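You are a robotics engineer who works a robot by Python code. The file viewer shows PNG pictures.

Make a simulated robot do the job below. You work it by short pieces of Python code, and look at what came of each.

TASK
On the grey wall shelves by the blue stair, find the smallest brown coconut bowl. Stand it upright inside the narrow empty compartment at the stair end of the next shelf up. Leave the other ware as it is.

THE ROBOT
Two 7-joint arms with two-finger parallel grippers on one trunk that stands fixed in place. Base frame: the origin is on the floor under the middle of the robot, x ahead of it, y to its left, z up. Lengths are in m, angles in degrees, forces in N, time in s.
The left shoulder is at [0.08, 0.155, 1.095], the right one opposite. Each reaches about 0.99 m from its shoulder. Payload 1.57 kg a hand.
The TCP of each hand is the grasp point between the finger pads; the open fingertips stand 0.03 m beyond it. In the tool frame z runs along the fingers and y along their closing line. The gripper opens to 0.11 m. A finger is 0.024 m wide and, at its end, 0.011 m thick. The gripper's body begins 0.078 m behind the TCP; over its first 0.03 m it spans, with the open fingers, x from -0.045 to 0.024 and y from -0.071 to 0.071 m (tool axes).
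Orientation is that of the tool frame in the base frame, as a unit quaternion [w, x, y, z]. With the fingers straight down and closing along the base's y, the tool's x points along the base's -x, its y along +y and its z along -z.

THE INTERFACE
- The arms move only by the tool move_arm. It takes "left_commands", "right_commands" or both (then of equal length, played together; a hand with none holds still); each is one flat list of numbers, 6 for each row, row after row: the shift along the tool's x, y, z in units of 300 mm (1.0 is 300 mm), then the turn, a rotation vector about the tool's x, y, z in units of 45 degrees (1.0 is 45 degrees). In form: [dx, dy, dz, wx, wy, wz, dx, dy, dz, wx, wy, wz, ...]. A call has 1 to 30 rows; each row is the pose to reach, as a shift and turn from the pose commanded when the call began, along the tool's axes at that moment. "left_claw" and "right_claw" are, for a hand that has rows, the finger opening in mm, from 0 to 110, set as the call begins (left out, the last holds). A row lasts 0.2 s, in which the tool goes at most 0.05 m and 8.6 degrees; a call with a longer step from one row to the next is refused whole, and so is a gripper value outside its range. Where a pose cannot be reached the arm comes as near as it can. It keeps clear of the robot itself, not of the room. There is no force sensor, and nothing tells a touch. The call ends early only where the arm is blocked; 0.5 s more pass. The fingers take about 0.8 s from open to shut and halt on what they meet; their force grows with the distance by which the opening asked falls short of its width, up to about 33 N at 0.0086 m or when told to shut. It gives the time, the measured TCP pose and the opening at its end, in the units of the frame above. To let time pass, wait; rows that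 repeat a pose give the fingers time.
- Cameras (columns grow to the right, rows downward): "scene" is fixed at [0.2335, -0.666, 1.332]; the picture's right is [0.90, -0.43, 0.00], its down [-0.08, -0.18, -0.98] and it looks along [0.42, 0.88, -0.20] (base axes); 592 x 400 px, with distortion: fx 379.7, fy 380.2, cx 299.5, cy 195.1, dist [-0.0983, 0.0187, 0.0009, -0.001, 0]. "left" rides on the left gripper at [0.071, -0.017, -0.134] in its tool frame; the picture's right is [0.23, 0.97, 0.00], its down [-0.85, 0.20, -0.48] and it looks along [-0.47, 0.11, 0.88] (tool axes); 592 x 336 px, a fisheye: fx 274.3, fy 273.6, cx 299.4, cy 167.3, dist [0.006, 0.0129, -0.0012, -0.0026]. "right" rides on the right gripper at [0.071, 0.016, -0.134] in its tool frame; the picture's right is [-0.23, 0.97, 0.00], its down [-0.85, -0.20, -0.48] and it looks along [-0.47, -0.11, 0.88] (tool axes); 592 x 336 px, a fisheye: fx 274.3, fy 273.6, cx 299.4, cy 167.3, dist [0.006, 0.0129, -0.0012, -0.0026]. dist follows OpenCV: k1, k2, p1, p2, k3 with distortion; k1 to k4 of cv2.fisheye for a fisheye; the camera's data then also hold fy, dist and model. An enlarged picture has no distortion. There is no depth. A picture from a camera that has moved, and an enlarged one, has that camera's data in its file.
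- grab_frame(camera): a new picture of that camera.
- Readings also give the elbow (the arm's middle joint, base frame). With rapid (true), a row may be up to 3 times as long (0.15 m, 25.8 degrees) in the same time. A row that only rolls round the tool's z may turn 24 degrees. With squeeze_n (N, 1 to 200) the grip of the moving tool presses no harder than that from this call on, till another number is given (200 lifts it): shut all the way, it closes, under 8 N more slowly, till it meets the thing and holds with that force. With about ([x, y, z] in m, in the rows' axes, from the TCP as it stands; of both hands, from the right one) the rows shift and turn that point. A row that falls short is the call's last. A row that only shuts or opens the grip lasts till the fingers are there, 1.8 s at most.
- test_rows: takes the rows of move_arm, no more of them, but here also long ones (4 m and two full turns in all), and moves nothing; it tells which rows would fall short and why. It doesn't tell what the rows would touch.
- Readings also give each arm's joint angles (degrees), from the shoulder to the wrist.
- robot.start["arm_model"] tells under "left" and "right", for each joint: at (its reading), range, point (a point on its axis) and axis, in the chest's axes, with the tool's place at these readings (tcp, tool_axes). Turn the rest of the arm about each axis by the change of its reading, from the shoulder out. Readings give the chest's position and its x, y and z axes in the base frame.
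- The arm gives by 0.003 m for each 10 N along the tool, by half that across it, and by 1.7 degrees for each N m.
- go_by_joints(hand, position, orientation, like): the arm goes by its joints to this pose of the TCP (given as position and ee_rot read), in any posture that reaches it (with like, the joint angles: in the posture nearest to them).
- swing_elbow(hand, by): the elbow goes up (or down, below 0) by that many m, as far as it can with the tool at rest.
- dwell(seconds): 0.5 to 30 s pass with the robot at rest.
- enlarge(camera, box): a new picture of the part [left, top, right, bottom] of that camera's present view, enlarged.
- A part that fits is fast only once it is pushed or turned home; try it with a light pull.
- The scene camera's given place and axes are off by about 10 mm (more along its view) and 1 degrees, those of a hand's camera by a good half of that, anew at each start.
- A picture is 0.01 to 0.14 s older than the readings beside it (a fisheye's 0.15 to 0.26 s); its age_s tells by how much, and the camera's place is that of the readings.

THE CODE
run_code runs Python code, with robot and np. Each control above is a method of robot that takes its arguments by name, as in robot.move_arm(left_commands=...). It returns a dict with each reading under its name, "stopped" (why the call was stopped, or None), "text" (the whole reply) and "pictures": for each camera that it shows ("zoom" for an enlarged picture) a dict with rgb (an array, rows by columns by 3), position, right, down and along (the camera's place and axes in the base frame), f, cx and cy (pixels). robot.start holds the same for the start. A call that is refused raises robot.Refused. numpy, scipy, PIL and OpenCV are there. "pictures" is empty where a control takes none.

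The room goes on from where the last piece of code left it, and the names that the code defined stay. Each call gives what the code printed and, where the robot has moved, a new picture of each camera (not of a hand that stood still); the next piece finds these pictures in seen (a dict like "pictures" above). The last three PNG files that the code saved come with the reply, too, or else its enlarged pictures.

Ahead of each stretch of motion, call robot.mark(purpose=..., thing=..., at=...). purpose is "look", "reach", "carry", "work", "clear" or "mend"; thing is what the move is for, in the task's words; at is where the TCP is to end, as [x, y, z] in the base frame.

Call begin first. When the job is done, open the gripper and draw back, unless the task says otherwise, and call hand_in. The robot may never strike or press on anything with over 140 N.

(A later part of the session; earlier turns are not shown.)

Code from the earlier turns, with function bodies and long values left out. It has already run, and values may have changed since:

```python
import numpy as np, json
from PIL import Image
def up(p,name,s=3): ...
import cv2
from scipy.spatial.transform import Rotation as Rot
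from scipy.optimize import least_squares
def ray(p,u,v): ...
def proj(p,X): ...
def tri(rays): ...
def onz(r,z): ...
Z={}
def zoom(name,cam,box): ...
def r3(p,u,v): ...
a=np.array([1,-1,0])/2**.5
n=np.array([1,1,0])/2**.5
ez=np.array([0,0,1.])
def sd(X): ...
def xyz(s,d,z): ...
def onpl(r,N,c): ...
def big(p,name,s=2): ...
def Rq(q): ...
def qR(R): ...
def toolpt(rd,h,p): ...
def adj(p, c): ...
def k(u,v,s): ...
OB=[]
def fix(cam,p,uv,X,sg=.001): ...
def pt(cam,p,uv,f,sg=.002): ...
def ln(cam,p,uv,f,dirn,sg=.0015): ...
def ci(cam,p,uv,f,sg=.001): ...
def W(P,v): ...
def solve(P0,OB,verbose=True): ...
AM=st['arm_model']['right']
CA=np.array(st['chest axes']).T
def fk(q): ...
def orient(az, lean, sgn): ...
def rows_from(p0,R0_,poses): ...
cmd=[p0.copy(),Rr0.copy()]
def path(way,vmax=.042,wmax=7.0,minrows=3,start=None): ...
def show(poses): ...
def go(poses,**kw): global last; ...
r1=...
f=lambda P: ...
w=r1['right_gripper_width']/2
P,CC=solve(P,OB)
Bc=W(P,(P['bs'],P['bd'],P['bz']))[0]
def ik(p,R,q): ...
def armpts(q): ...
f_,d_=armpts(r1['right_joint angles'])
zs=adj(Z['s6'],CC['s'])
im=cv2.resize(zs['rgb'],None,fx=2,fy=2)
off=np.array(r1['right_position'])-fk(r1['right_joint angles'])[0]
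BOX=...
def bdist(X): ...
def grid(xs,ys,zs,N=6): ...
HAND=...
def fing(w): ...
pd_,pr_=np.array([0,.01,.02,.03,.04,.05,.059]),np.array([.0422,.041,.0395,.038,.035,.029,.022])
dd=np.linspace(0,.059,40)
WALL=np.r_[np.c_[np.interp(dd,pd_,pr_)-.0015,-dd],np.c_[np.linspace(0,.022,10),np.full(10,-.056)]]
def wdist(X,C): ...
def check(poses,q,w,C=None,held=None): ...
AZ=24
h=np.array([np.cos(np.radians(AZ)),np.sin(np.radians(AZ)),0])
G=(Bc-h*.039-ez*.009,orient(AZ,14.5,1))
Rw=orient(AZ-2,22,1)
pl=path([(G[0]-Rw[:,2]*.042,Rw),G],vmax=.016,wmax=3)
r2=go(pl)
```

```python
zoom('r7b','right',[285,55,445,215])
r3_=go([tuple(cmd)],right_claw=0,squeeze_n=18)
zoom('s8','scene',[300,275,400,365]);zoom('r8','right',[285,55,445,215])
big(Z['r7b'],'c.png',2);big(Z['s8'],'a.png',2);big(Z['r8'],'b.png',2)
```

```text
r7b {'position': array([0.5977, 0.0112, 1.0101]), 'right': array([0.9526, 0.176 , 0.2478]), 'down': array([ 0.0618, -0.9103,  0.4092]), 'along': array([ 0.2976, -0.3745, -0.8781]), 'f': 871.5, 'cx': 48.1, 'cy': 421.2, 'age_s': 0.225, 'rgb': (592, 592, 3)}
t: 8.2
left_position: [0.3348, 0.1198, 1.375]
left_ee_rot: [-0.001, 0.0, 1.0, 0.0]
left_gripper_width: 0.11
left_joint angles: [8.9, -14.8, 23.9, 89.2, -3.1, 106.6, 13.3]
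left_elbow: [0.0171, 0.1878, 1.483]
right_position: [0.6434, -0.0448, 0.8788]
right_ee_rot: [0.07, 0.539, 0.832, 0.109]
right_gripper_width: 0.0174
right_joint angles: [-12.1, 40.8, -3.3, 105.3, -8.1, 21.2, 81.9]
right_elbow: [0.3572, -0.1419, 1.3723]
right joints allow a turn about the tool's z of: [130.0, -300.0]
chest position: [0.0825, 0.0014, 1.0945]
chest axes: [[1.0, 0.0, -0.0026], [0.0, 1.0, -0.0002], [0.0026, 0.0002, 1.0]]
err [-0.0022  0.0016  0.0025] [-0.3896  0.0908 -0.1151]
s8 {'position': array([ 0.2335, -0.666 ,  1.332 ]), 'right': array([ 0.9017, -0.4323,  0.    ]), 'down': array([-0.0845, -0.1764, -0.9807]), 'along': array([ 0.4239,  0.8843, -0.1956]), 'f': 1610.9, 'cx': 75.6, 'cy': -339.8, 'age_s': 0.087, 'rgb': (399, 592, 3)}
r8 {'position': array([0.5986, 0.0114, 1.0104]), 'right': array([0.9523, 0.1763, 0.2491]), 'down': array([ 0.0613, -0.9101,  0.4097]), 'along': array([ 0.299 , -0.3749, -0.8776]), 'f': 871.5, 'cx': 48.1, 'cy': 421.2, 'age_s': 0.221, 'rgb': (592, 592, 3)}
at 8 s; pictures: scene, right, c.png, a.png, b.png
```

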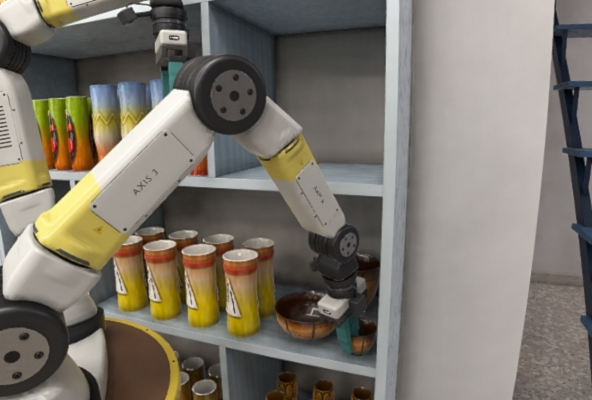

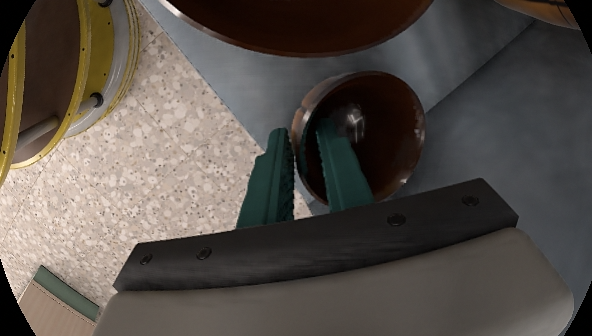

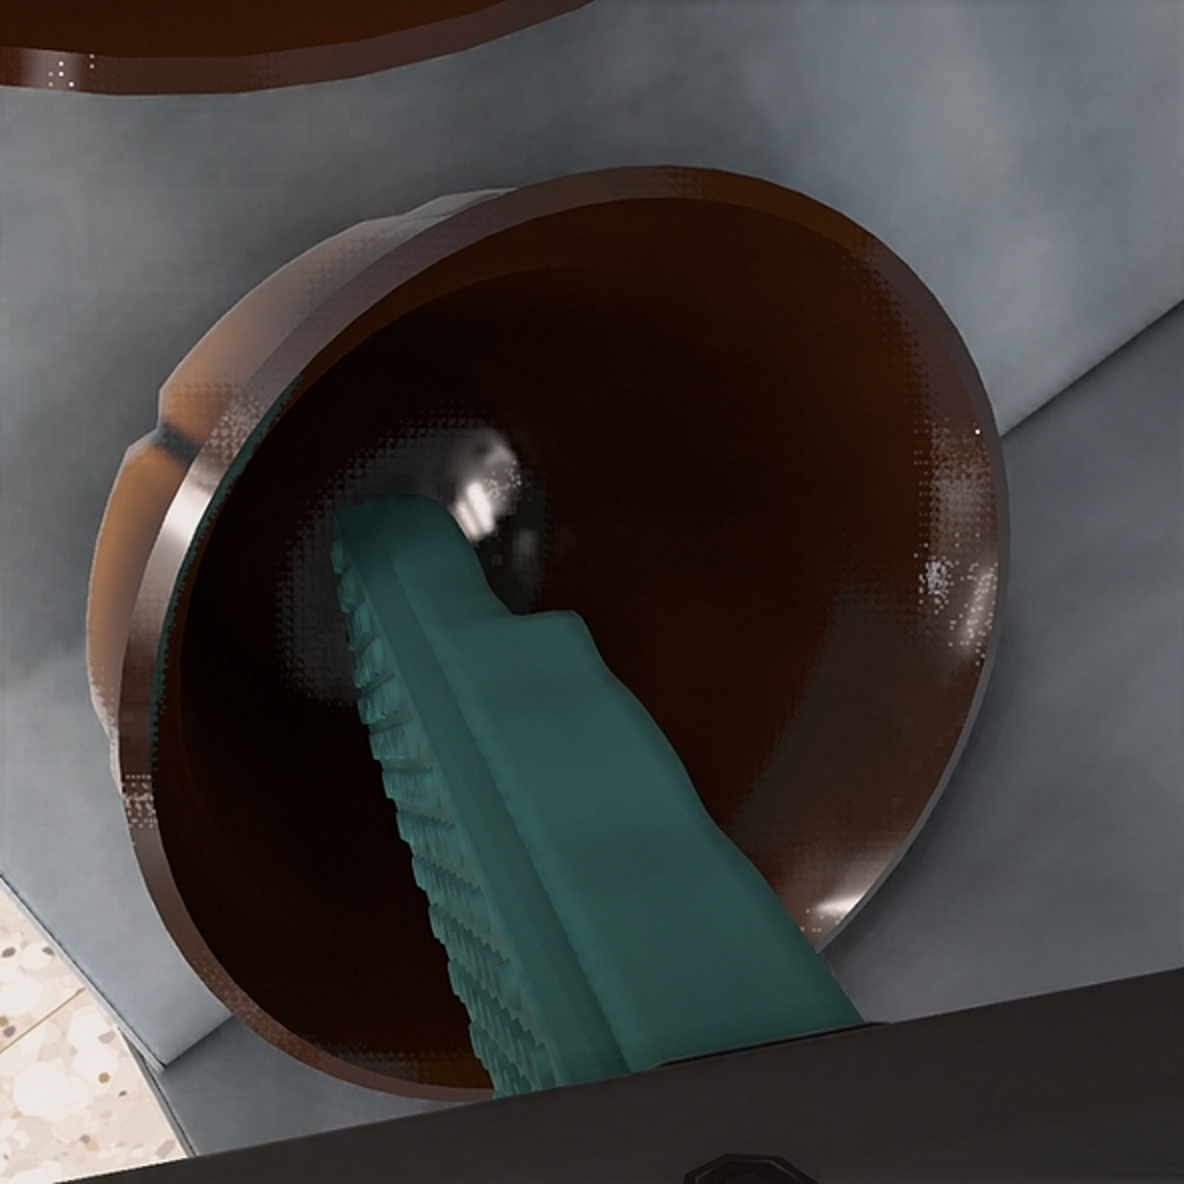

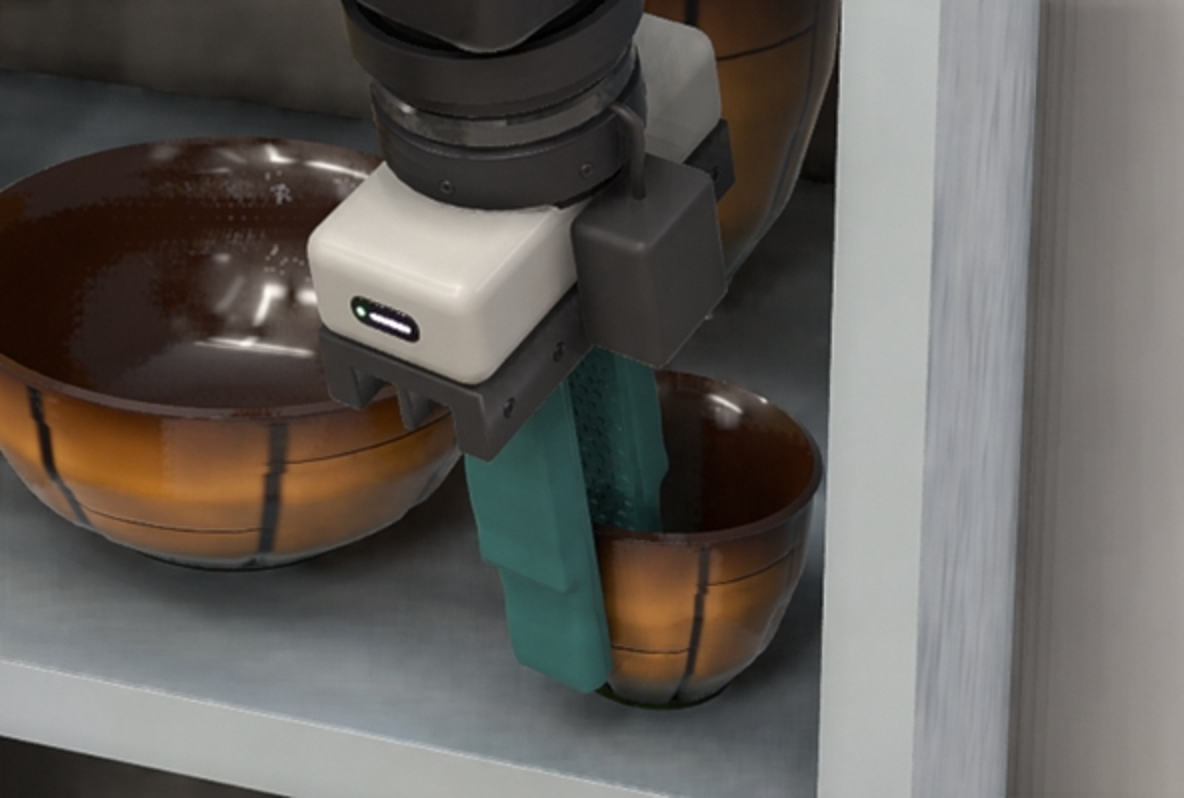

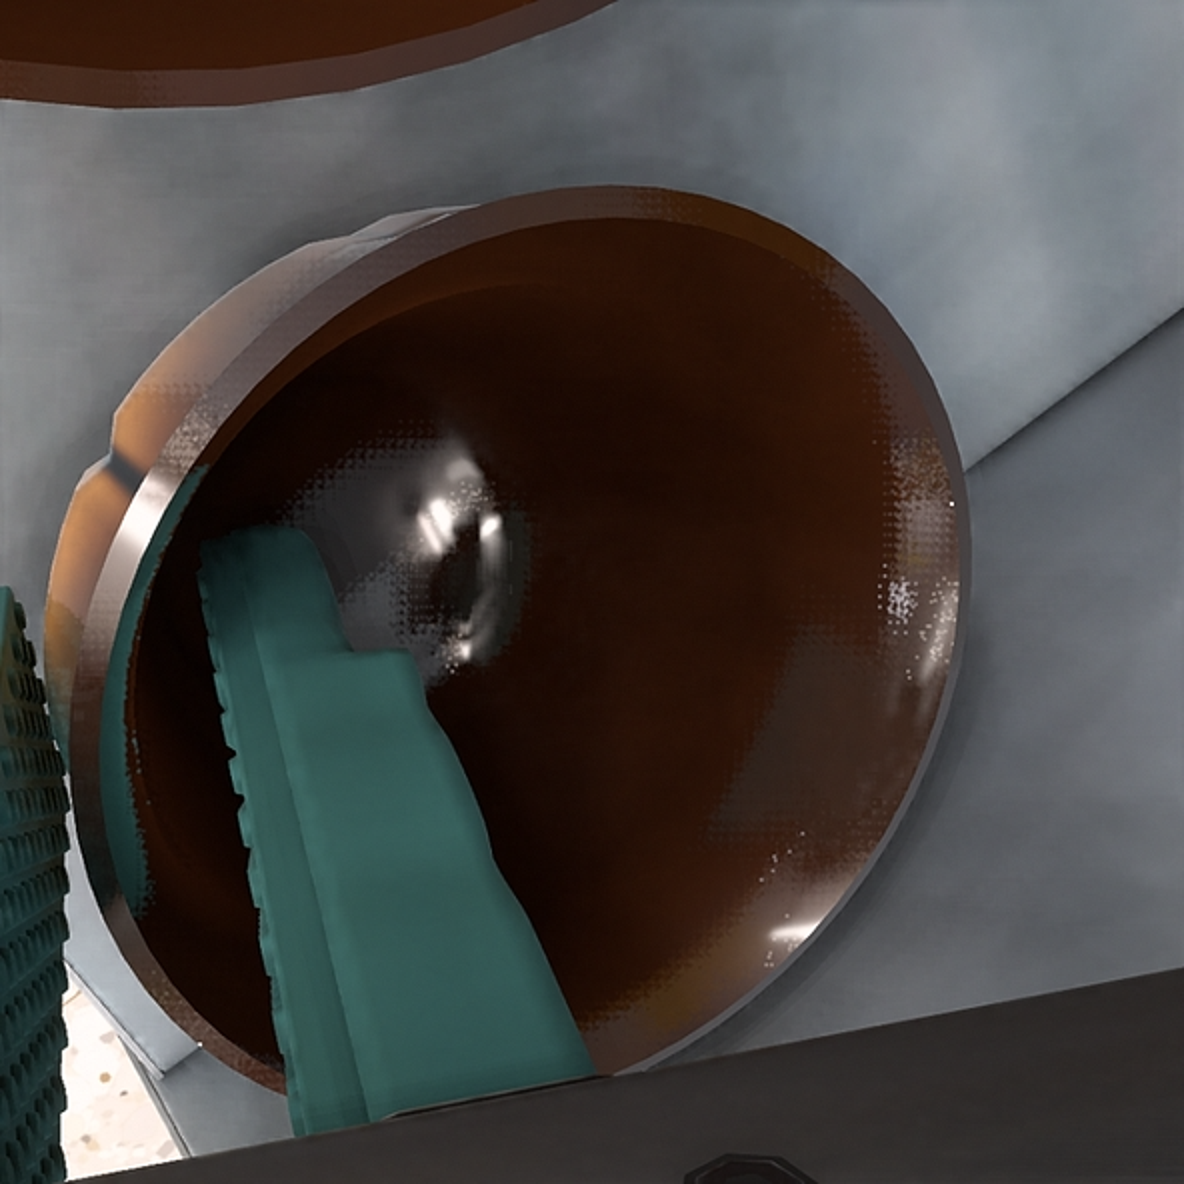

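```python
tgt=(cmd[0]+xyz(-.004,-.010,.017),cmd[1].copy())
pl=path([(cmd[0]+xyz(0,-.002,.009),cmd[1].copy()),tgt],vmax=.008)
q=check(pl,r3_['right_joint angles'],.017)
robot.mark(purpose='carry',thing='smallest brown coconut bowl',at=[float(v) for v in tgt[0]])
r4=go(pl)
zoom('s9','scene',[300,275,400,365]);zoom('r9','right',[285,55,445,215])
big(Z['s9'],'a.png',2);big(Z['r9'],'b.png',2)
```

```text
[0.4893 0.4234 0.8794] lean 14 fore 0.019 drum 0.034 hand 0.018 [-12.  41.  -3. 105.  -8.  22.  82.]
[0.4892 0.4212 0.8864] lean 14 fore 0.017 drum 0.031 hand 0.018 [-12.  40.  -3. 105.  -8.  23.  82.]
[0.4868 0.4162 0.8917] lean 14 fore 0.019 drum 0.027 hand 0.021 [-12.  39.  -3. 106.  -8.  23.  82.]
[0.4853 0.4137 0.8933] lean 14 fore 0.020 drum 0.027 hand 0.022 [-12.  38.  -3. 107.  -8.  23.  82.]
t: 9.4
left_position: [0.3349, 0.1198, 1.375]
left_ee_rot: [-0.001, 0.0, 1.0, 0.0]
left_gripper_width: 0.11
left_joint angles: [8.9, -14.8, 23.9, 89.2, -3.1, 106.6, 13.3]
left_elbow: [0.0171, 0.1878, 1.483]
right_position: [0.6346, -0.0494, 0.8936]
right_ee_rot: [0.067, 0.54, 0.832, 0.106]
right_gripper_width: 0.0164
right_joint angles: [-12.3, 38.2, -3.4, 106.8, -7.9, 22.7, 81.6]
right_elbow: [0.3463, -0.1473, 1.39]
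right joints allow a turn about the tool's z of: [130.0, -300.0]
chest position: [0.0827, 0.0013, 1.0945]
chest axes: [[1.0, 0.0, -0.0027], [0.0, 1.0, -0.0002], [0.0027, 0.0002, 1.0]]
err [-0.0011  0.0012  0.0003] [ 0.0902  0.1789 -0.007 ]
s9 {'position': array([ 0.2335, -0.666 ,  1.332 ]), 'right': array([ 0.9017, -0.4323,  0.    ]), 'down': array([-0.0845, -0.1764, -0.9807]), 'along': array([ 0.4239,  0.8843, -0.1956]), 'f': 1610.9, 'cx': 75.6, 'cy': -339.8, 'age_s': 0.084, 'rgb': (399, 592, 3)}
r9 {'position': array([0.5911, 0.0086, 1.0282]), 'right': array([0.9544, 0.1751, 0.2419]), 'down': array([ 0.0632, -0.9101,  0.4097]), 'along': array([ 0.2918, -0.3757, -0.8796]), 'f': 871.5, 'cx': 48.1, 'cy': 421.2, 'age_s': 0.219, 'rgb': (592, 592, 3)}
at 9 s; pictures: scene, right, r9.png, a.png, b.png
```

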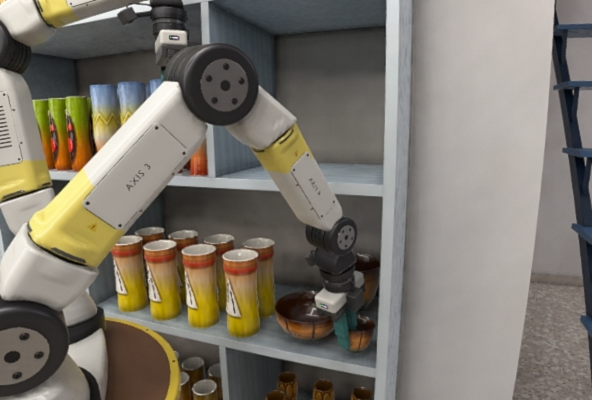

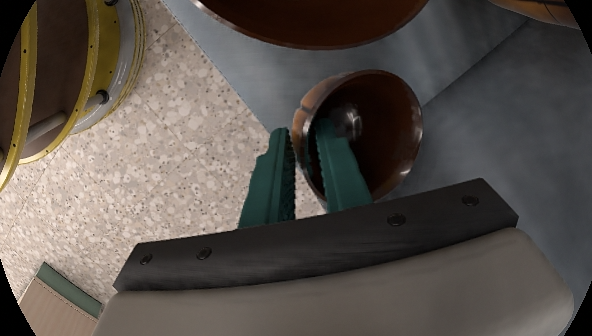

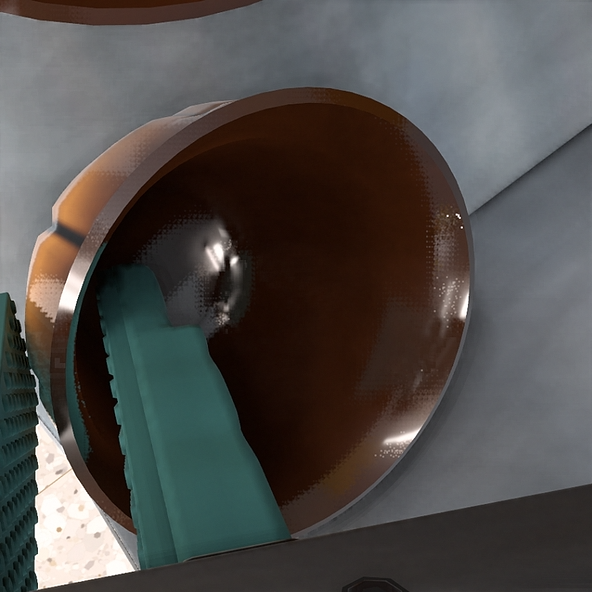

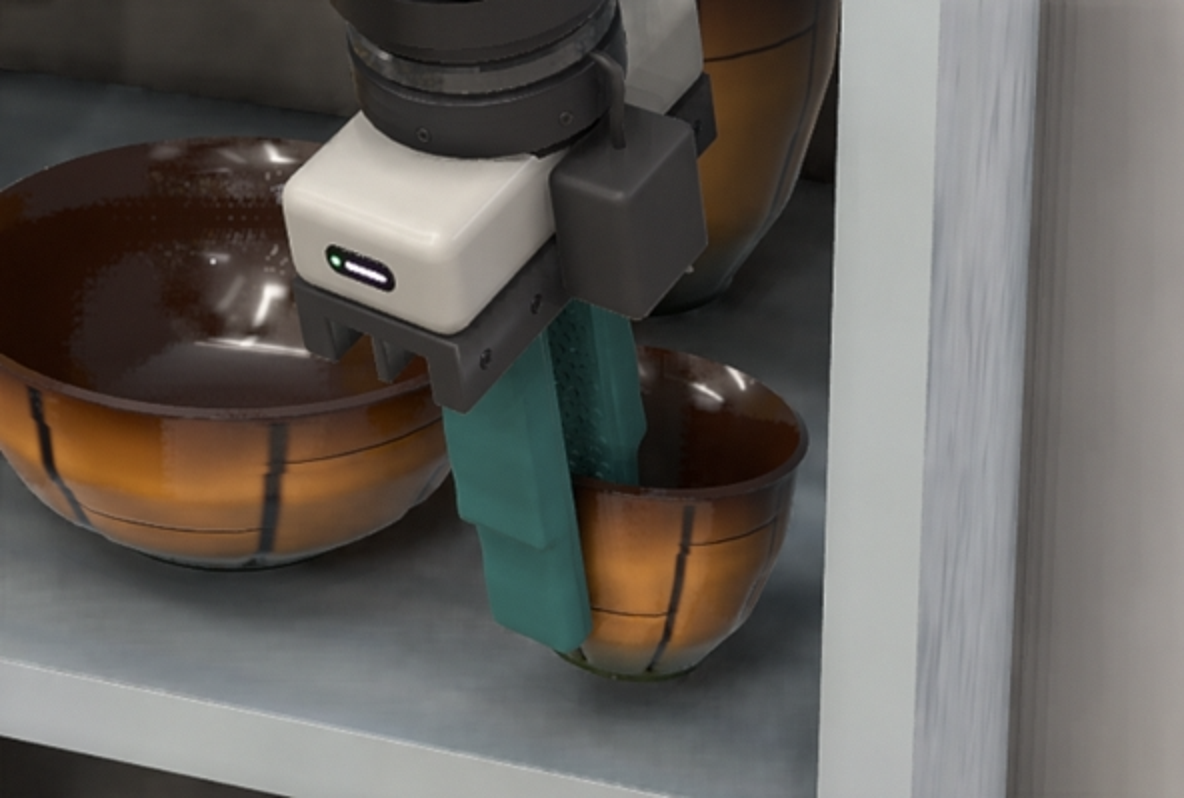

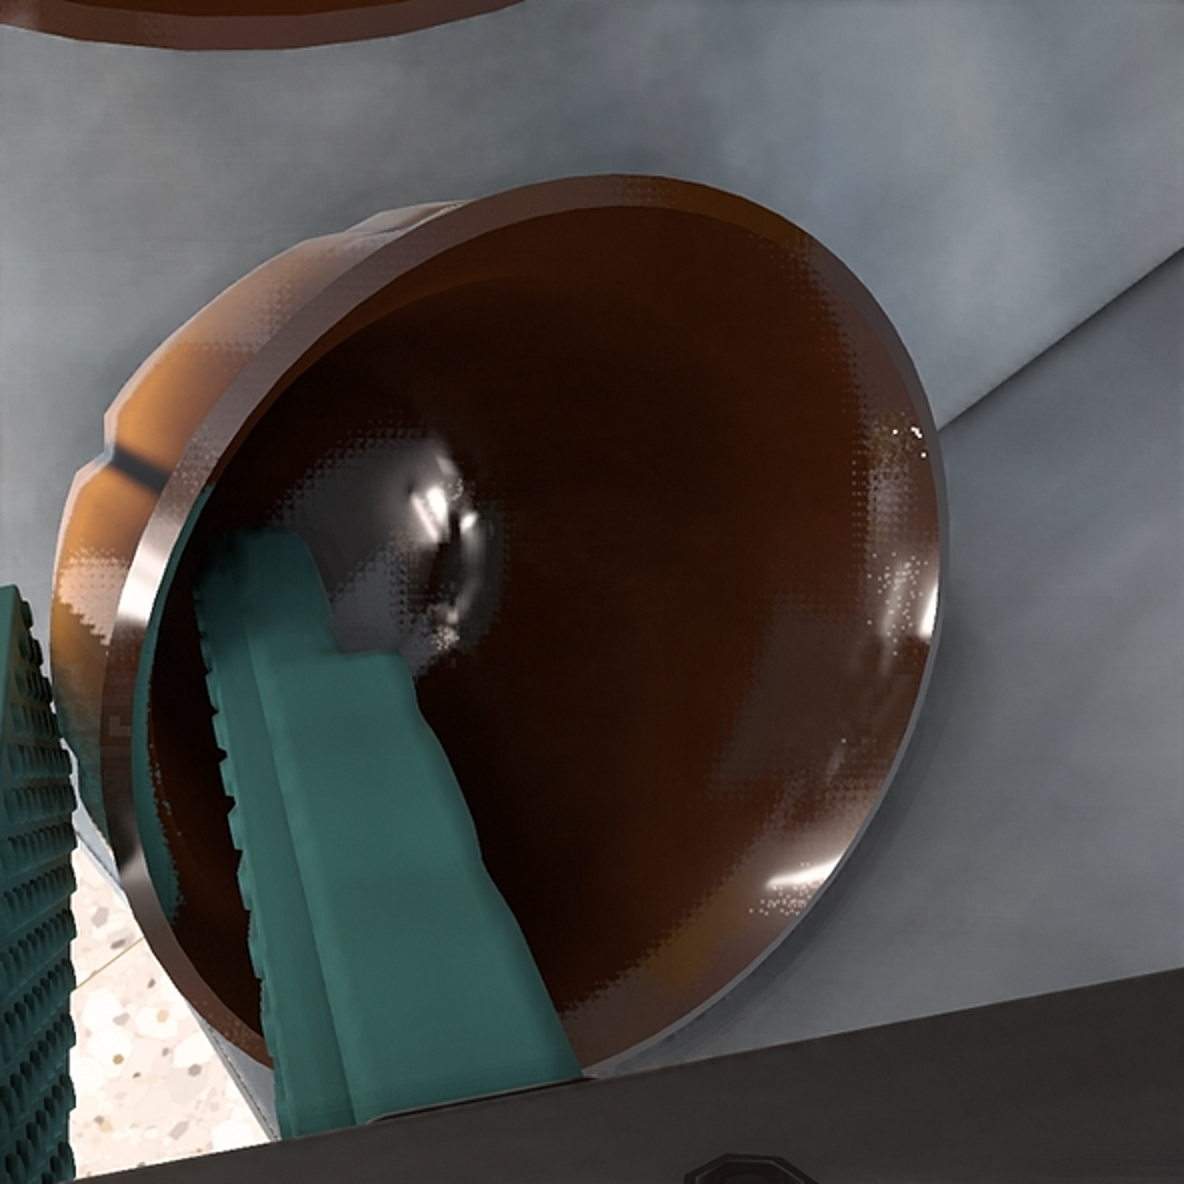

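```python
def fitrim(obs,c0,rad=.0422):
    rs=[ray(p,*uv) for p,uv in obs]
    def res(x):
        N=np.array([x[3],x[4],1.]);N/=np.linalg.norm(N);o_=[]
        for o,d in rs:
            H=o+d*((x[:3]-o)@N)/(d@N);e=H-x[:3];e/=np.linalg.norm(e);Q=x[:3]+e*rad
            M=np.cross(Q-o,np.cross(N,e));o_.append(M@d/np.linalg.norm(M)*1000)
        return np.array(o_)
    r=least_squares(res,np.r_[c0,0,0],loss='soft_l1',x_scale=.01);N=np.array([r.x[3],r.x[4],1.]);N/=np.linalg.norm(N)
    return r.x[:3],N,np.abs(r.fun).mean()
def rep(nm,pts,rd,extra=[]):
    p=adj(Z[nm],CC['r']);c,N,e=fitrim([(p,k(*uv,2)) for uv in pts]+extra,np.array(rd['right_position'])+Rq(rd['right_ee_rot'])@np.array([0,.04,0]))
    R=Rq(rd['right_ee_rot']);ct=R.T@(c-np.array(rd['right_position']));Nt=R.T@N
    print(nm,'centre',sd(c),'N',N,'tilt %.1f'%np.degrees(np.arccos(N[2])),'err %.2f'%e,'tool',ct,Nt,'foot low z %.4f'%(c[2]-N[2]*.059-.022*np.hypot(*N[:2])));return ct,Nt
rep('r7b',[(660,166),(520,186),(400,247),(290,339),(190,465),(130,620),(121,760),(150,910),(230,1020),(330,1075),(450,1100),(830,942),(920,830),(985,700),(1010,530),(985,390),(900,258),(790,189)],r2)
rep('r8',[(610,185),(480,205),(350,271),(240,366),(140,492),(82,650),(73,790),(100,910),(170,1020),(260,1090),(650,1070),(780,975),(880,850),(945,715),(971,560),(945,415),(860,280),(750,210)],r3_)
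ct,Nt=rep('r9',[(620,174),(470,202),(350,277),(250,362),(170,480),(115,630),(103,770),(125,900),(180,1000),(260,1068),(600,1071),(730,985),(840,860),(915,720),(949,530),(925,390),(850,265),(750,197)],r4)
zs=adj(Z['s9'],CC['s']);im=cv2.resize(zs['rgb'],None,fx=2,fy=2,interpolation=cv2.INTER_CUBIC)
def bowlpts(c,N,K=60):
    u=np.cross(N,[1,0,0]);u/=np.linalg.norm(u);v=np.cross(N,u);t=np.linspace(0,2*np.pi,K)
    return np.concatenate([c-N*dz+r*(np.outer(np.cos(t),u)+np.outer(np.sin(t),v)) for dz,r in zip(pd_,pr_)])
HB=bowlpts(ct,Nt);X=np.array(r4['right_position'])+HB@Rq(r4['right_ee_rot']).T
for u,v in proj(zs,X): cv2.circle(im,(int(u*2+.5),int(v*2+.5)),1,(0,255,0),-1)
Image.fromarray(im[280:750,420:880]).resize((920,940)).save('a.png')
```

```text
r7b centre [0.5007 0.4601 0.8822] N [-0.0019 -0.0047  1.    ] tilt 0.3 err 0.91 tool [0.0005 0.0392 0.0044] [-0.0008  0.2523 -0.9676] foot low z 0.8231
r8 centre [0.5    0.4569 0.8836] N [0.0127 0.0071 0.9999] tilt 0.8 err 0.60 tool [-0.0005  0.0362  0.0046] [ 0.0023  0.2709 -0.9626] foot low z 0.8243
r9 centre [0.4965 0.4507 0.8988] N [0.0937 0.0246 0.9953] tilt 5.6 err 0.64 tool [0.0012 0.0391 0.0047] [-0.0128  0.3403 -0.9402] foot low z 0.8380
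at 9 s; pictures: a.png
```

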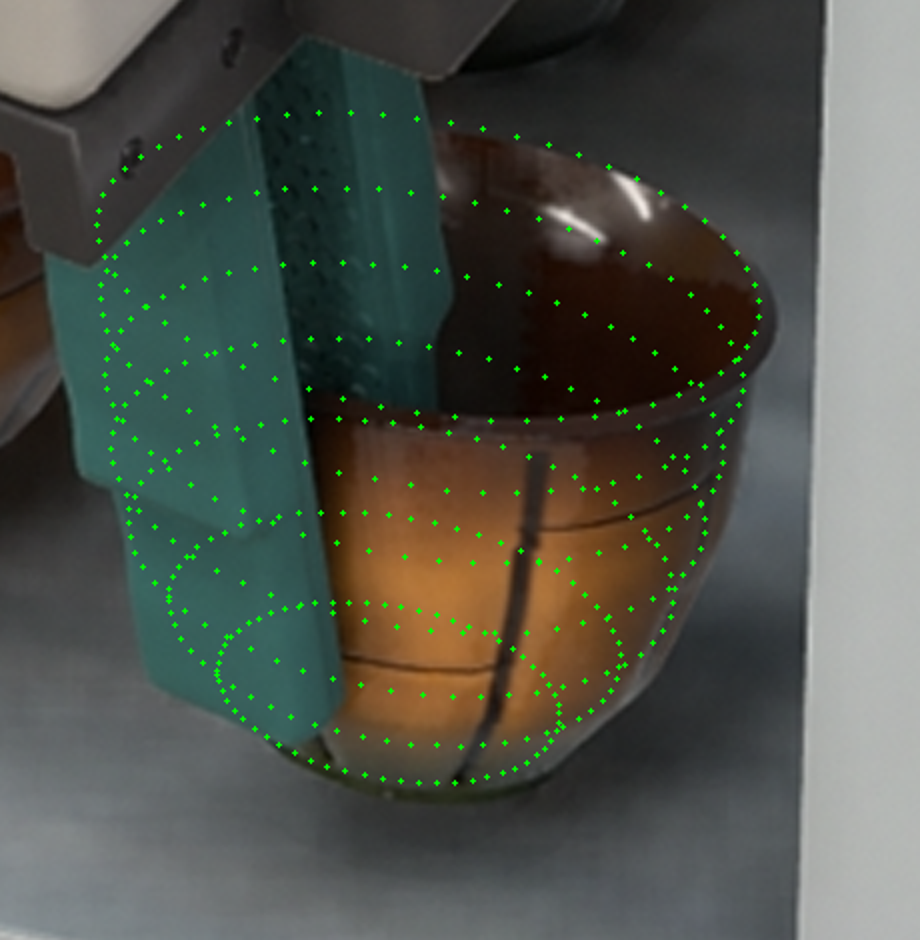

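```python
r=robot.enlarge(camera='right',box=[285,55,445,215]);print(r['text'][:300]);pz=r['pictures']['zoom']
A_=cv2.cvtColor(Z['r9']['rgb'],cv2.COLOR_RGB2GRAY).astype(np.float32);B_=cv2.cvtColor(pz['rgb'],cv2.COLOR_RGB2GRAY).astype(np.float32)
print('shift',cv2.phaseCorrelate(A_[70:330,100:490],B_[70:330,100:490]),np.abs(A_-B_).mean())
def upright(R,Nt):
    N=R@Nt;ax=np.cross(N,ez);return Rot.from_rotvec(ax/np.linalg.norm(ax)*np.arccos(N[2])).as_matrix()@R
Ru=upright(cmd[1],Nt)
PL=xyz(.385,.525,1.2154+.059)-Ru@ct
print('place',sd(PL))
way=[(xyz(.478,.36,.908),Ru),(xyz(.462,.295,.97),Ru),(xyz(.43,.275,1.14),Ru),(xyz(.40,.292,1.275),Ru),(xyz(.383,.36,1.305),Ru),(PL+xyz(0,-.03,.026),Ru),(PL+ez*.014,Ru)]
pl=path(way,vmax=.028,wmax=3);print(len(pl))
q=check(pl,r4['right_joint angles'],.017,held=HB)
print(robot.test_rows(right_commands=rows_from(cmd[0],cmd[1],pl[:30]))['text'])
```

```text
3.18 times; it has an f, cx and cy of its own
shift ((0.013301643293743837, -0.00981586753192687), 0.9743240831163195) 6.5977645
place [0.3725 0.4887 1.2655]
29
[0.4847 0.4083 0.8939] lean 15 fore 0.027 drum 0.030 hand 0.025 held [0.288 0.013 0.674 0.011 0.399] [-12.  38.  -4. 108.  -8.  21.  81.]
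[0.4831 0.3944 0.8965] lean 17 fore 0.046 drum 0.042 hand 0.029 held [0.285 0.017 0.671 0.013 0.395] [-11.  35.  -4. 112.  -8.  17.  81.]
[0.4802 0.3732 0.9027] lean 19 fore 0.073 drum 0.062 hand 0.034 held [0.279 0.026 0.665 0.016 0.388] [-10.  32.  -3. 118.  -9.  13.  80.]
[0.4764 0.3512 0.9123] lean 20 fore 0.096 drum 0.078 hand 0.044 held [0.27  0.036 0.656 0.022 0.379] [ -8.  29.  -3. 122.  -9.  11.  79.]
[0.4721 0.3287 0.9273] lean 20 fore 0.119 drum 0.094 hand 0.061 held [0.255 0.053 0.641 0.034 0.366] [ -6.  25.  -2. 125.  -9.  12.  77.]
[0.4675 0.3088 0.9462] lean 20 fore 0.141 drum 0.111 hand 0.080 held [0.236 0.078 0.622 0.049 0.352] [ -5.  21.  -1. 128.  -9.  14.  76.]
[0.4628 0.2961 0.9666] lean 20 fore 0.159 drum 0.122 hand 0.093 held [0.217 0.102 0.602 0.061 0.336] [ -4.  17.  -0. 129.  -8.  16.  75.]
[0.4582 0.2907 0.9877] lean 20 fore 0.173 drum 0.128 hand 0.096 held [0.197 0.124 0.581 0.068 0.32 ] [ -4.  13.   0. 129.  -8.  19.  75.]
[0.4536 0.2861 1.011 ] lean 20 fore 0.189 drum 0.134 hand 0.092 held [0.175 0.147 0.558 0.074 0.303] [ -4.  10.   1. 129.  -7.  23.  75.]
[0.4491 0.2822 1.0361] lean 20 fore 0.207 drum 0.143 hand 0.087 held [0.152 0.171 0.534 0.08  0.287] [ -4.   7.   1. 128.  -7.  27.  75.]
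[0.4444 0.2791 1.0622] lean 20 fore 0.227 drum 0.155 hand 0.082 held [0.128 0.197 0.508 0.086 0.27 ] [ -5.   4.   2. 126.  -7.  32.  76.]
[0.4397 0.2769 1.0887] lean 20 fore 0.243 drum 0.169 hand 0.078 held [0.104 0.223 0.482 0.091 0.255] [ -5.   1.   2. 125.  -6.  36.  76.]
[0.4349 0.2755 1.115 ] lean 20 fore 0.253 drum 0.184 hand 0.080 held [0.082 0.249 0.456 0.095 0.242] [ -6.  -1.   3. 123.  -6.  41.  77.]
[0.4299 0.275  1.1405] lean 20 fore 0.251 drum 0.200 hand 0.083 held [0.064 0.273 0.43  0.099 0.231] [ -6.  -3.   3. 120.  -6.  45.  78.]
[0.4247 0.2756 1.167 ] lean 20 fore 0.239 drum 0.216 hand 0.093 held [0.05  0.299 0.404 0.103 0.221] [ -7.  -5.   4. 117.  -6.  50.  78.]
[0.4193 0.2775 1.1953] lean 20 fore 0.229 drum 0.197 hand 0.095 held [0.046 0.326 0.376 0.106 0.214] [ -8.  -6.   5. 114.  -6.  54.  80.]
[0.4137 0.2804 1.2231] lean 20 fore 0.220 drum 0.178 hand 0.091 held [0.045 0.353 0.348 0.109 0.208] [ -8.  -6.   6. 110.  -6.  59.  81.]
[0.4081 0.2845 1.2482] lean 20 fore 0.213 drum 0.162 hand 0.087 held [0.045 0.377 0.322 0.111 0.201] [ -9.  -6.   7. 106.  -6.  63.  82.]
[0.4024 0.2895 1.2683] lean 20 fore 0.207 drum 0.149 hand 0.087 held [0.046 0.396 0.302 0.114 0.194] [-10.  -6.   8. 103.  -6.  66.  83.]
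[0.3966 0.2986 1.283 ] lean 20 fore 0.199 drum 0.136 hand 0.086 held [0.046 0.409 0.286 0.115 0.186] [-10.  -5.   9. 100.  -7.  68.  85.]
[0.3903 0.3214 1.296 ] lean 20 fore 0.179 drum 0.112 hand 0.077 held [0.037 0.421 0.272 0.112 0.174] [-11.  -2.  11.  95.  -8.  71.  88.]
[0.3848 0.3494 1.3041] lean 20 fore 0.154 drum 0.085 hand 0.070 held [0.038 0.428 0.264 0.112 0.165] [-13.   1.  12.  91. -10.  72.  91.]
[0.3808 0.3742 1.3046] lean 20 fore 0.131 drum 0.063 hand 0.061 held [0.039 0.429 0.263 0.115 0.16 ] [-14.   5.  14.  87. -11.  73.  94.]
[0.3771 0.3995 1.3023] lean 20 fore 0.108 drum 0.044 hand 0.052 held [0.036 0.426 0.266 0.119 0.156] [-16.   8.  14.  84. -13.  73.  96.]
[0.3742 0.4252 1.2983] lean 20 fore 0.085 drum 0.030 hand 0.047 held [0.032 0.422 0.27  0.122 0.154] [-17.  12.  15.  81. -14.  73.  98.]
[0.3726 0.4505 1.2933] lean 20 fore 0.063 drum 0.023 hand 0.042 held [0.027 0.417 0.275 0.124 0.152] [-19.  16.  15.  77. -16.  74. 100.]
[0.3725 0.4715 1.2873] lean 20 fore 0.048 drum 0.022 hand 0.036 held [0.021 0.411 0.281 0.124 0.152] [-20.  19.  15.  74. -17.  74. 101.]
[0.3725 0.484  1.2817] lean 20 fore 0.042 drum 0.025 hand 0.031 held [0.016 0.406 0.286 0.124 0.152] [-20.  21.  15.  72. -17.  74. 101.]
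[0.3725 0.4887 1.2795] lean 20 fore 0.041 drum 0.027 hand 0.028 held [0.013 0.403 0.289 0.124 0.152] [-21.  21.  15.  72. -18.  74. 102.]
every row is in reach
at 9 s; pictures: scene, 033_zoom.png
```

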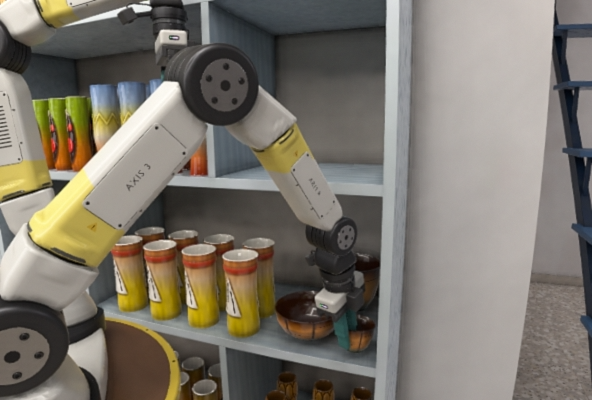

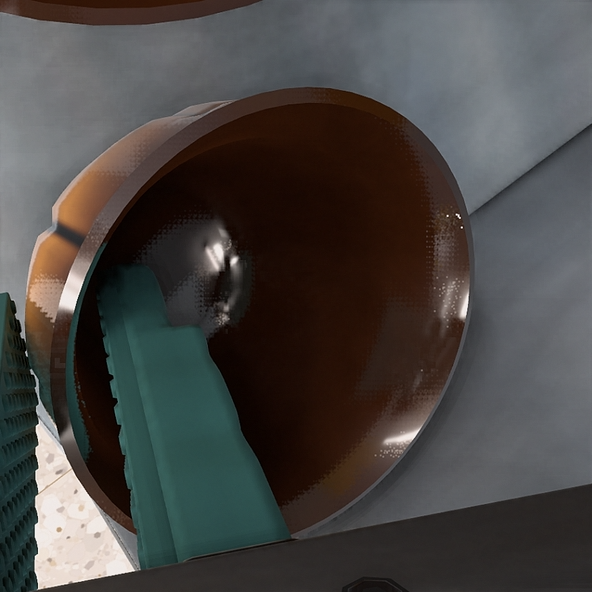

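```python
way[-1]=(PL+ez*.017,Ru)
pl=path(way,vmax=.028,wmax=3);print(len(pl))
robot.mark(purpose='carry',thing='smallest brown coconut bowl',at=[float(v) for v in PL])
r5=go(pl)
```

```text
29
t: 15.7
left_position: [0.3358, 0.1198, 1.3734]
left_ee_rot: [-0.001, 0.0, 1.0, 0.0]
left_gripper_width: 0.11
left_joint angles: [8.9, -14.8, 23.9, 89.2, -3.1, 106.6, 13.3]
left_elbow: [0.0171, 0.1878, 1.483]
right_position: [0.6086, 0.0823, 1.2823]
right_ee_rot: [0.098, 0.536, 0.826, 0.142]
right_gripper_width: 0.0164
right_joint angles: [-21.6, 21.1, 13.9, 71.3, -16.8, 73.9, 101.0]
right_elbow: [0.241, -0.1401, 1.4551]
right joints allow a turn about the tool's z of: [80.0, -290.0]
chest position: [0.0823, 0.0015, 1.0945]
chest axes: [[1.0, 0.0, -0.0024], [0.0, 1.0, -0.0004], [0.0024, 0.0004, 1.0]]
err [-0.0004  0.0001 -0.0002] [0.0267 0.159  0.0815]
at 16 s; pictures: scene, right
```

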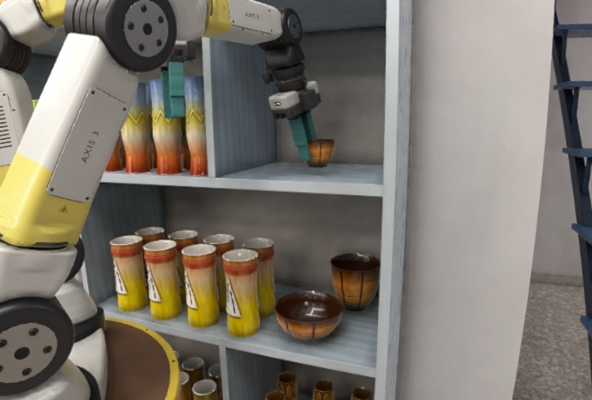

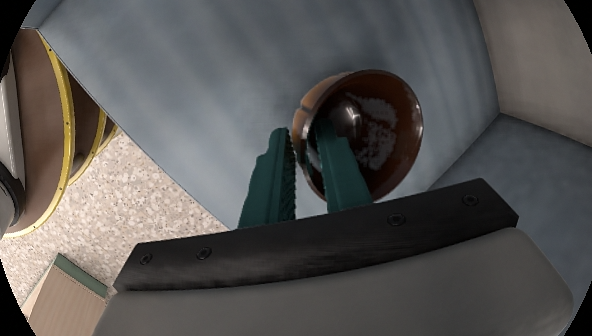

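```python
R5=seen['right'];S5=seen['scene']
zoom('s10','scene',[275,125,365,200]);zoom('r10','right',[285,55,445,215])
big(Z['s10'],'a.png',2);big(Z['r10'],'b.png',2);up(R5,'c.png',3)
```

```text
s10 {'position': array([ 0.2335, -0.666 ,  1.332 ]), 'right': array([ 0.9017, -0.4323,  0.    ]), 'down': array([-0.0845, -0.1764, -0.9807]), 'along': array([ 0.4239,  0.8843, -0.1956]), 'f': 2008.3, 'cx': 186.4, 'cy': 373.0, 'age_s': 0.106, 'rgb': (399, 592, 3)}
r10 {'position': array([0.5536, 0.1373, 1.4133]), 'right': array([0.9275, 0.1685, 0.3337]), 'down': array([ 0.0268, -0.9203,  0.3904]), 'along': array([ 0.3728, -0.3532, -0.858 ]), 'f': 871.5, 'cx': 48.1, 'cy': 421.2, 'age_s': 0.208, 'rgb': (592, 592, 3)}
at 16 s; pictures: a.png, b.png, c.png
```

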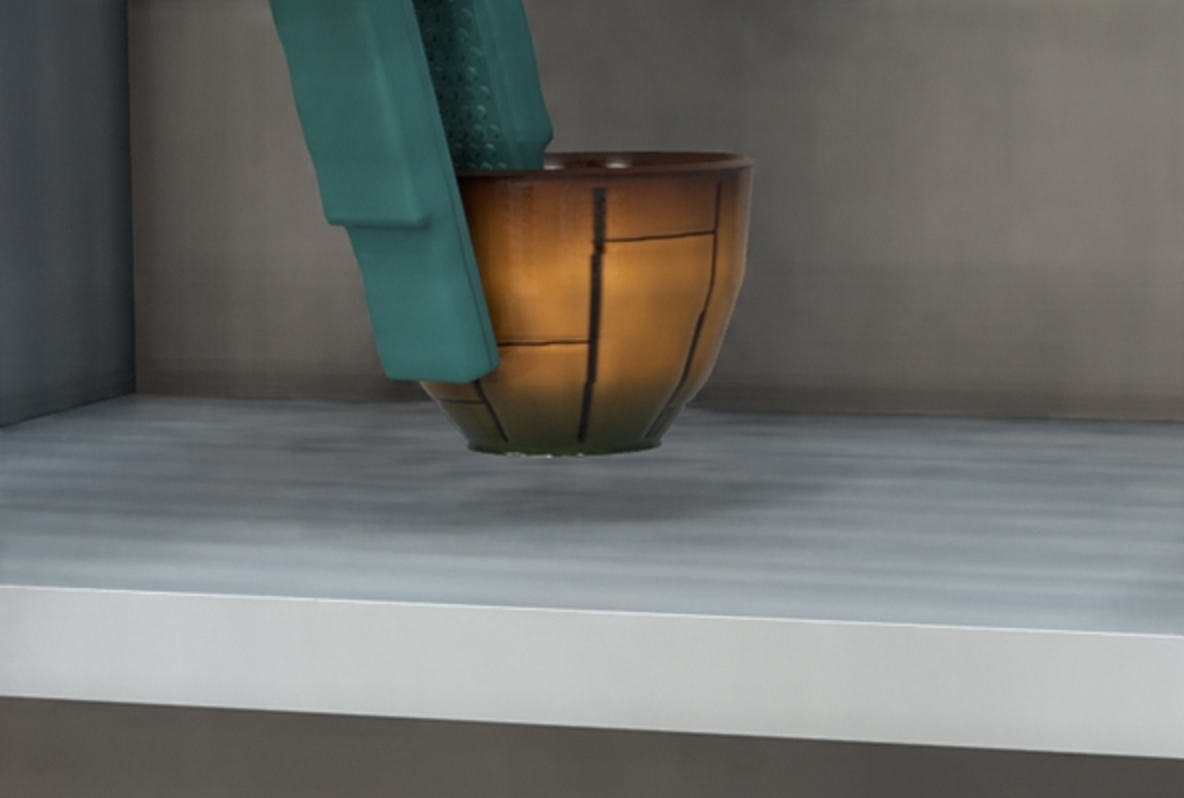

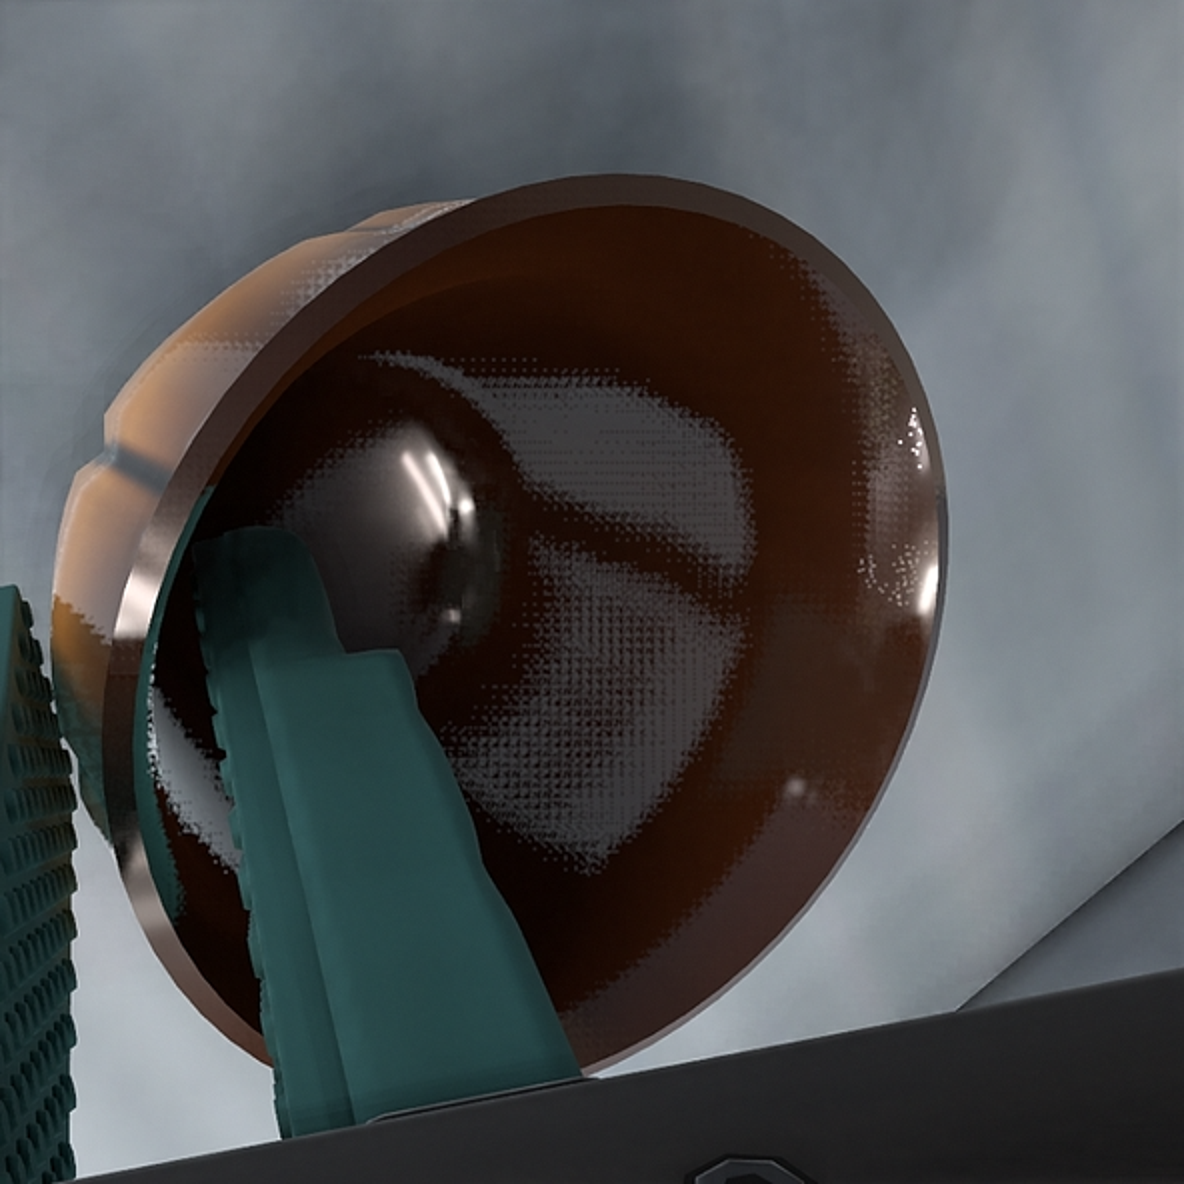

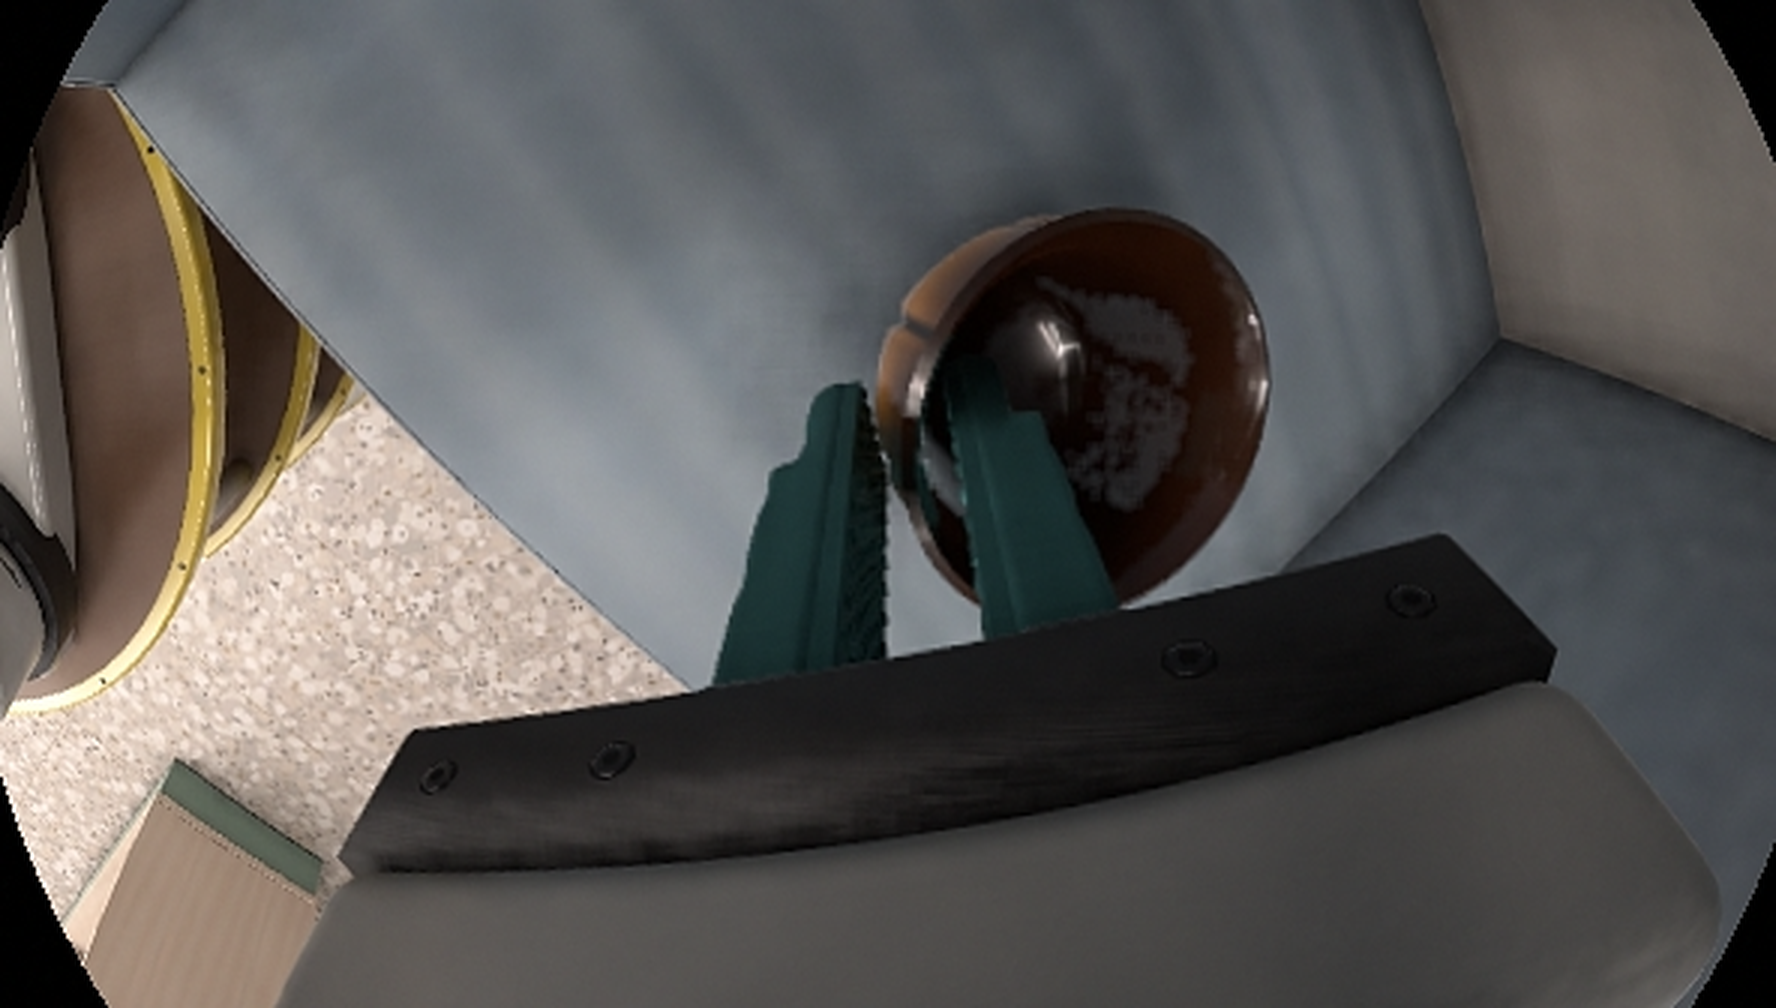

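```python
zs=adj(Z['s10'],CC['s']);Rm=Rq(r5['right_ee_rot']);c=np.array(r5['right_position'])+Rm@ct;print('rim',sd(c),Rm@Nt)
foot=sd(onpl(ray(zs,*k(564,447,2)),n,c@n));rim=sd(onpl(ray(zs,*k(572,163,2)),n,c@n));edge=sd(onpl(ray(zs,*k(564,607,2)),n,.4025))
print('foot',foot,'rim',rim,'edge',edge,'gap',foot[2]-edge[2])
print('tilt from foot edge',sd(onpl(ray(zs,*k(467,446,2)),n,c@n-.004)),sd(onpl(ray(zs,*k(662,444,2)),n,c@n+.004)))
rr=adj(R5,CC['r'])
print('edge by hand cam',[sd(onpl(r3(rr,*uv),n,.4025)) for uv in[(692,687),(450,474),(115,90)]])
print('back corner',tri([r3(rr,115,90),ray(adj(Z['zs2'],CC['s']),130,338)]))
```

```text
rim [0.3847 0.5248 1.2912] [ 0.0017 -0.0026  1.    ]
foot [0.3863 0.5248 1.2301] rim [0.3882 0.5248 1.2911] edge [0.4233 0.4025 1.2152] gap 0.014973628753578883
tilt from foot edge [0.3655 0.5208 1.2302] [0.4072 0.5288 1.2309]
edge by hand cam [array([0.4248, 0.4025, 1.2021]), array([0.3259, 0.4025, 1.2049]), array([0.1865, 0.4025, 1.2025])]
back corner (array([0.4222, 0.1522, 1.2147]), [np.float64(0.0018027773059843529), np.float64(0.001802777305984344)])
at 16 s; pictures: none, as the robot has not moved
```

```python
tgt=(cmd[0]-ez*.0158,cmd[1].copy())
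robot.mark(purpose='carry',thing='smallest brown coconut bowl',at=[float(v) for v in tgt[0]])
r6=go(path([tgt],vmax=.006))
zoom('s11','scene',[275,125,365,200]);big(Z['s11'],'a.png',2)
```

```text
t: 17.0
left_position: [0.3359, 0.1198, 1.3734]
left_ee_rot: [-0.001, 0.0, 1.0, 0.0]
left_gripper_width: 0.11
left_joint angles: [8.9, -14.8, 23.9, 89.2, -3.1, 106.6, 13.4]
left_elbow: [0.0158, 0.1907, 1.4822]
right_position: [0.6087, 0.0833, 1.2665]
right_ee_rot: [0.097, 0.536, 0.827, 0.141]
right_gripper_width: 0.0164
right_joint angles: [-21.4, 20.6, 13.7, 74.5, -16.8, 71.2, 101.4]
right_elbow: [0.2394, -0.1414, 1.4558]
right joints allow a turn about the tool's z of: [80.0, -300.0]
chest position: [0.0823, 0.0015, 1.0945]
chest axes: [[1.0, 0.0, -0.0024], [0.0, 1.0, -0.0004], [0.0024, 0.0004, 1.0]]
err [-0.0003  0.0011 -0.0002] [0.1989 0.2036 0.0249]
s11 {'position': array([ 0.2335, -0.666 ,  1.332 ]), 'right': array([ 0.9017, -0.4323,  0.    ]), 'down': array([-0.0845, -0.1764, -0.9807]), 'along': array([ 0.4239,  0.8843, -0.1956]), 'f': 2008.3, 'cx': 186.4, 'cy': 373.0, 'age_s': 0.087, 'rgb': (399, 592, 3)}
at 17 s; pictures: scene, right, s11.png, a.png
```

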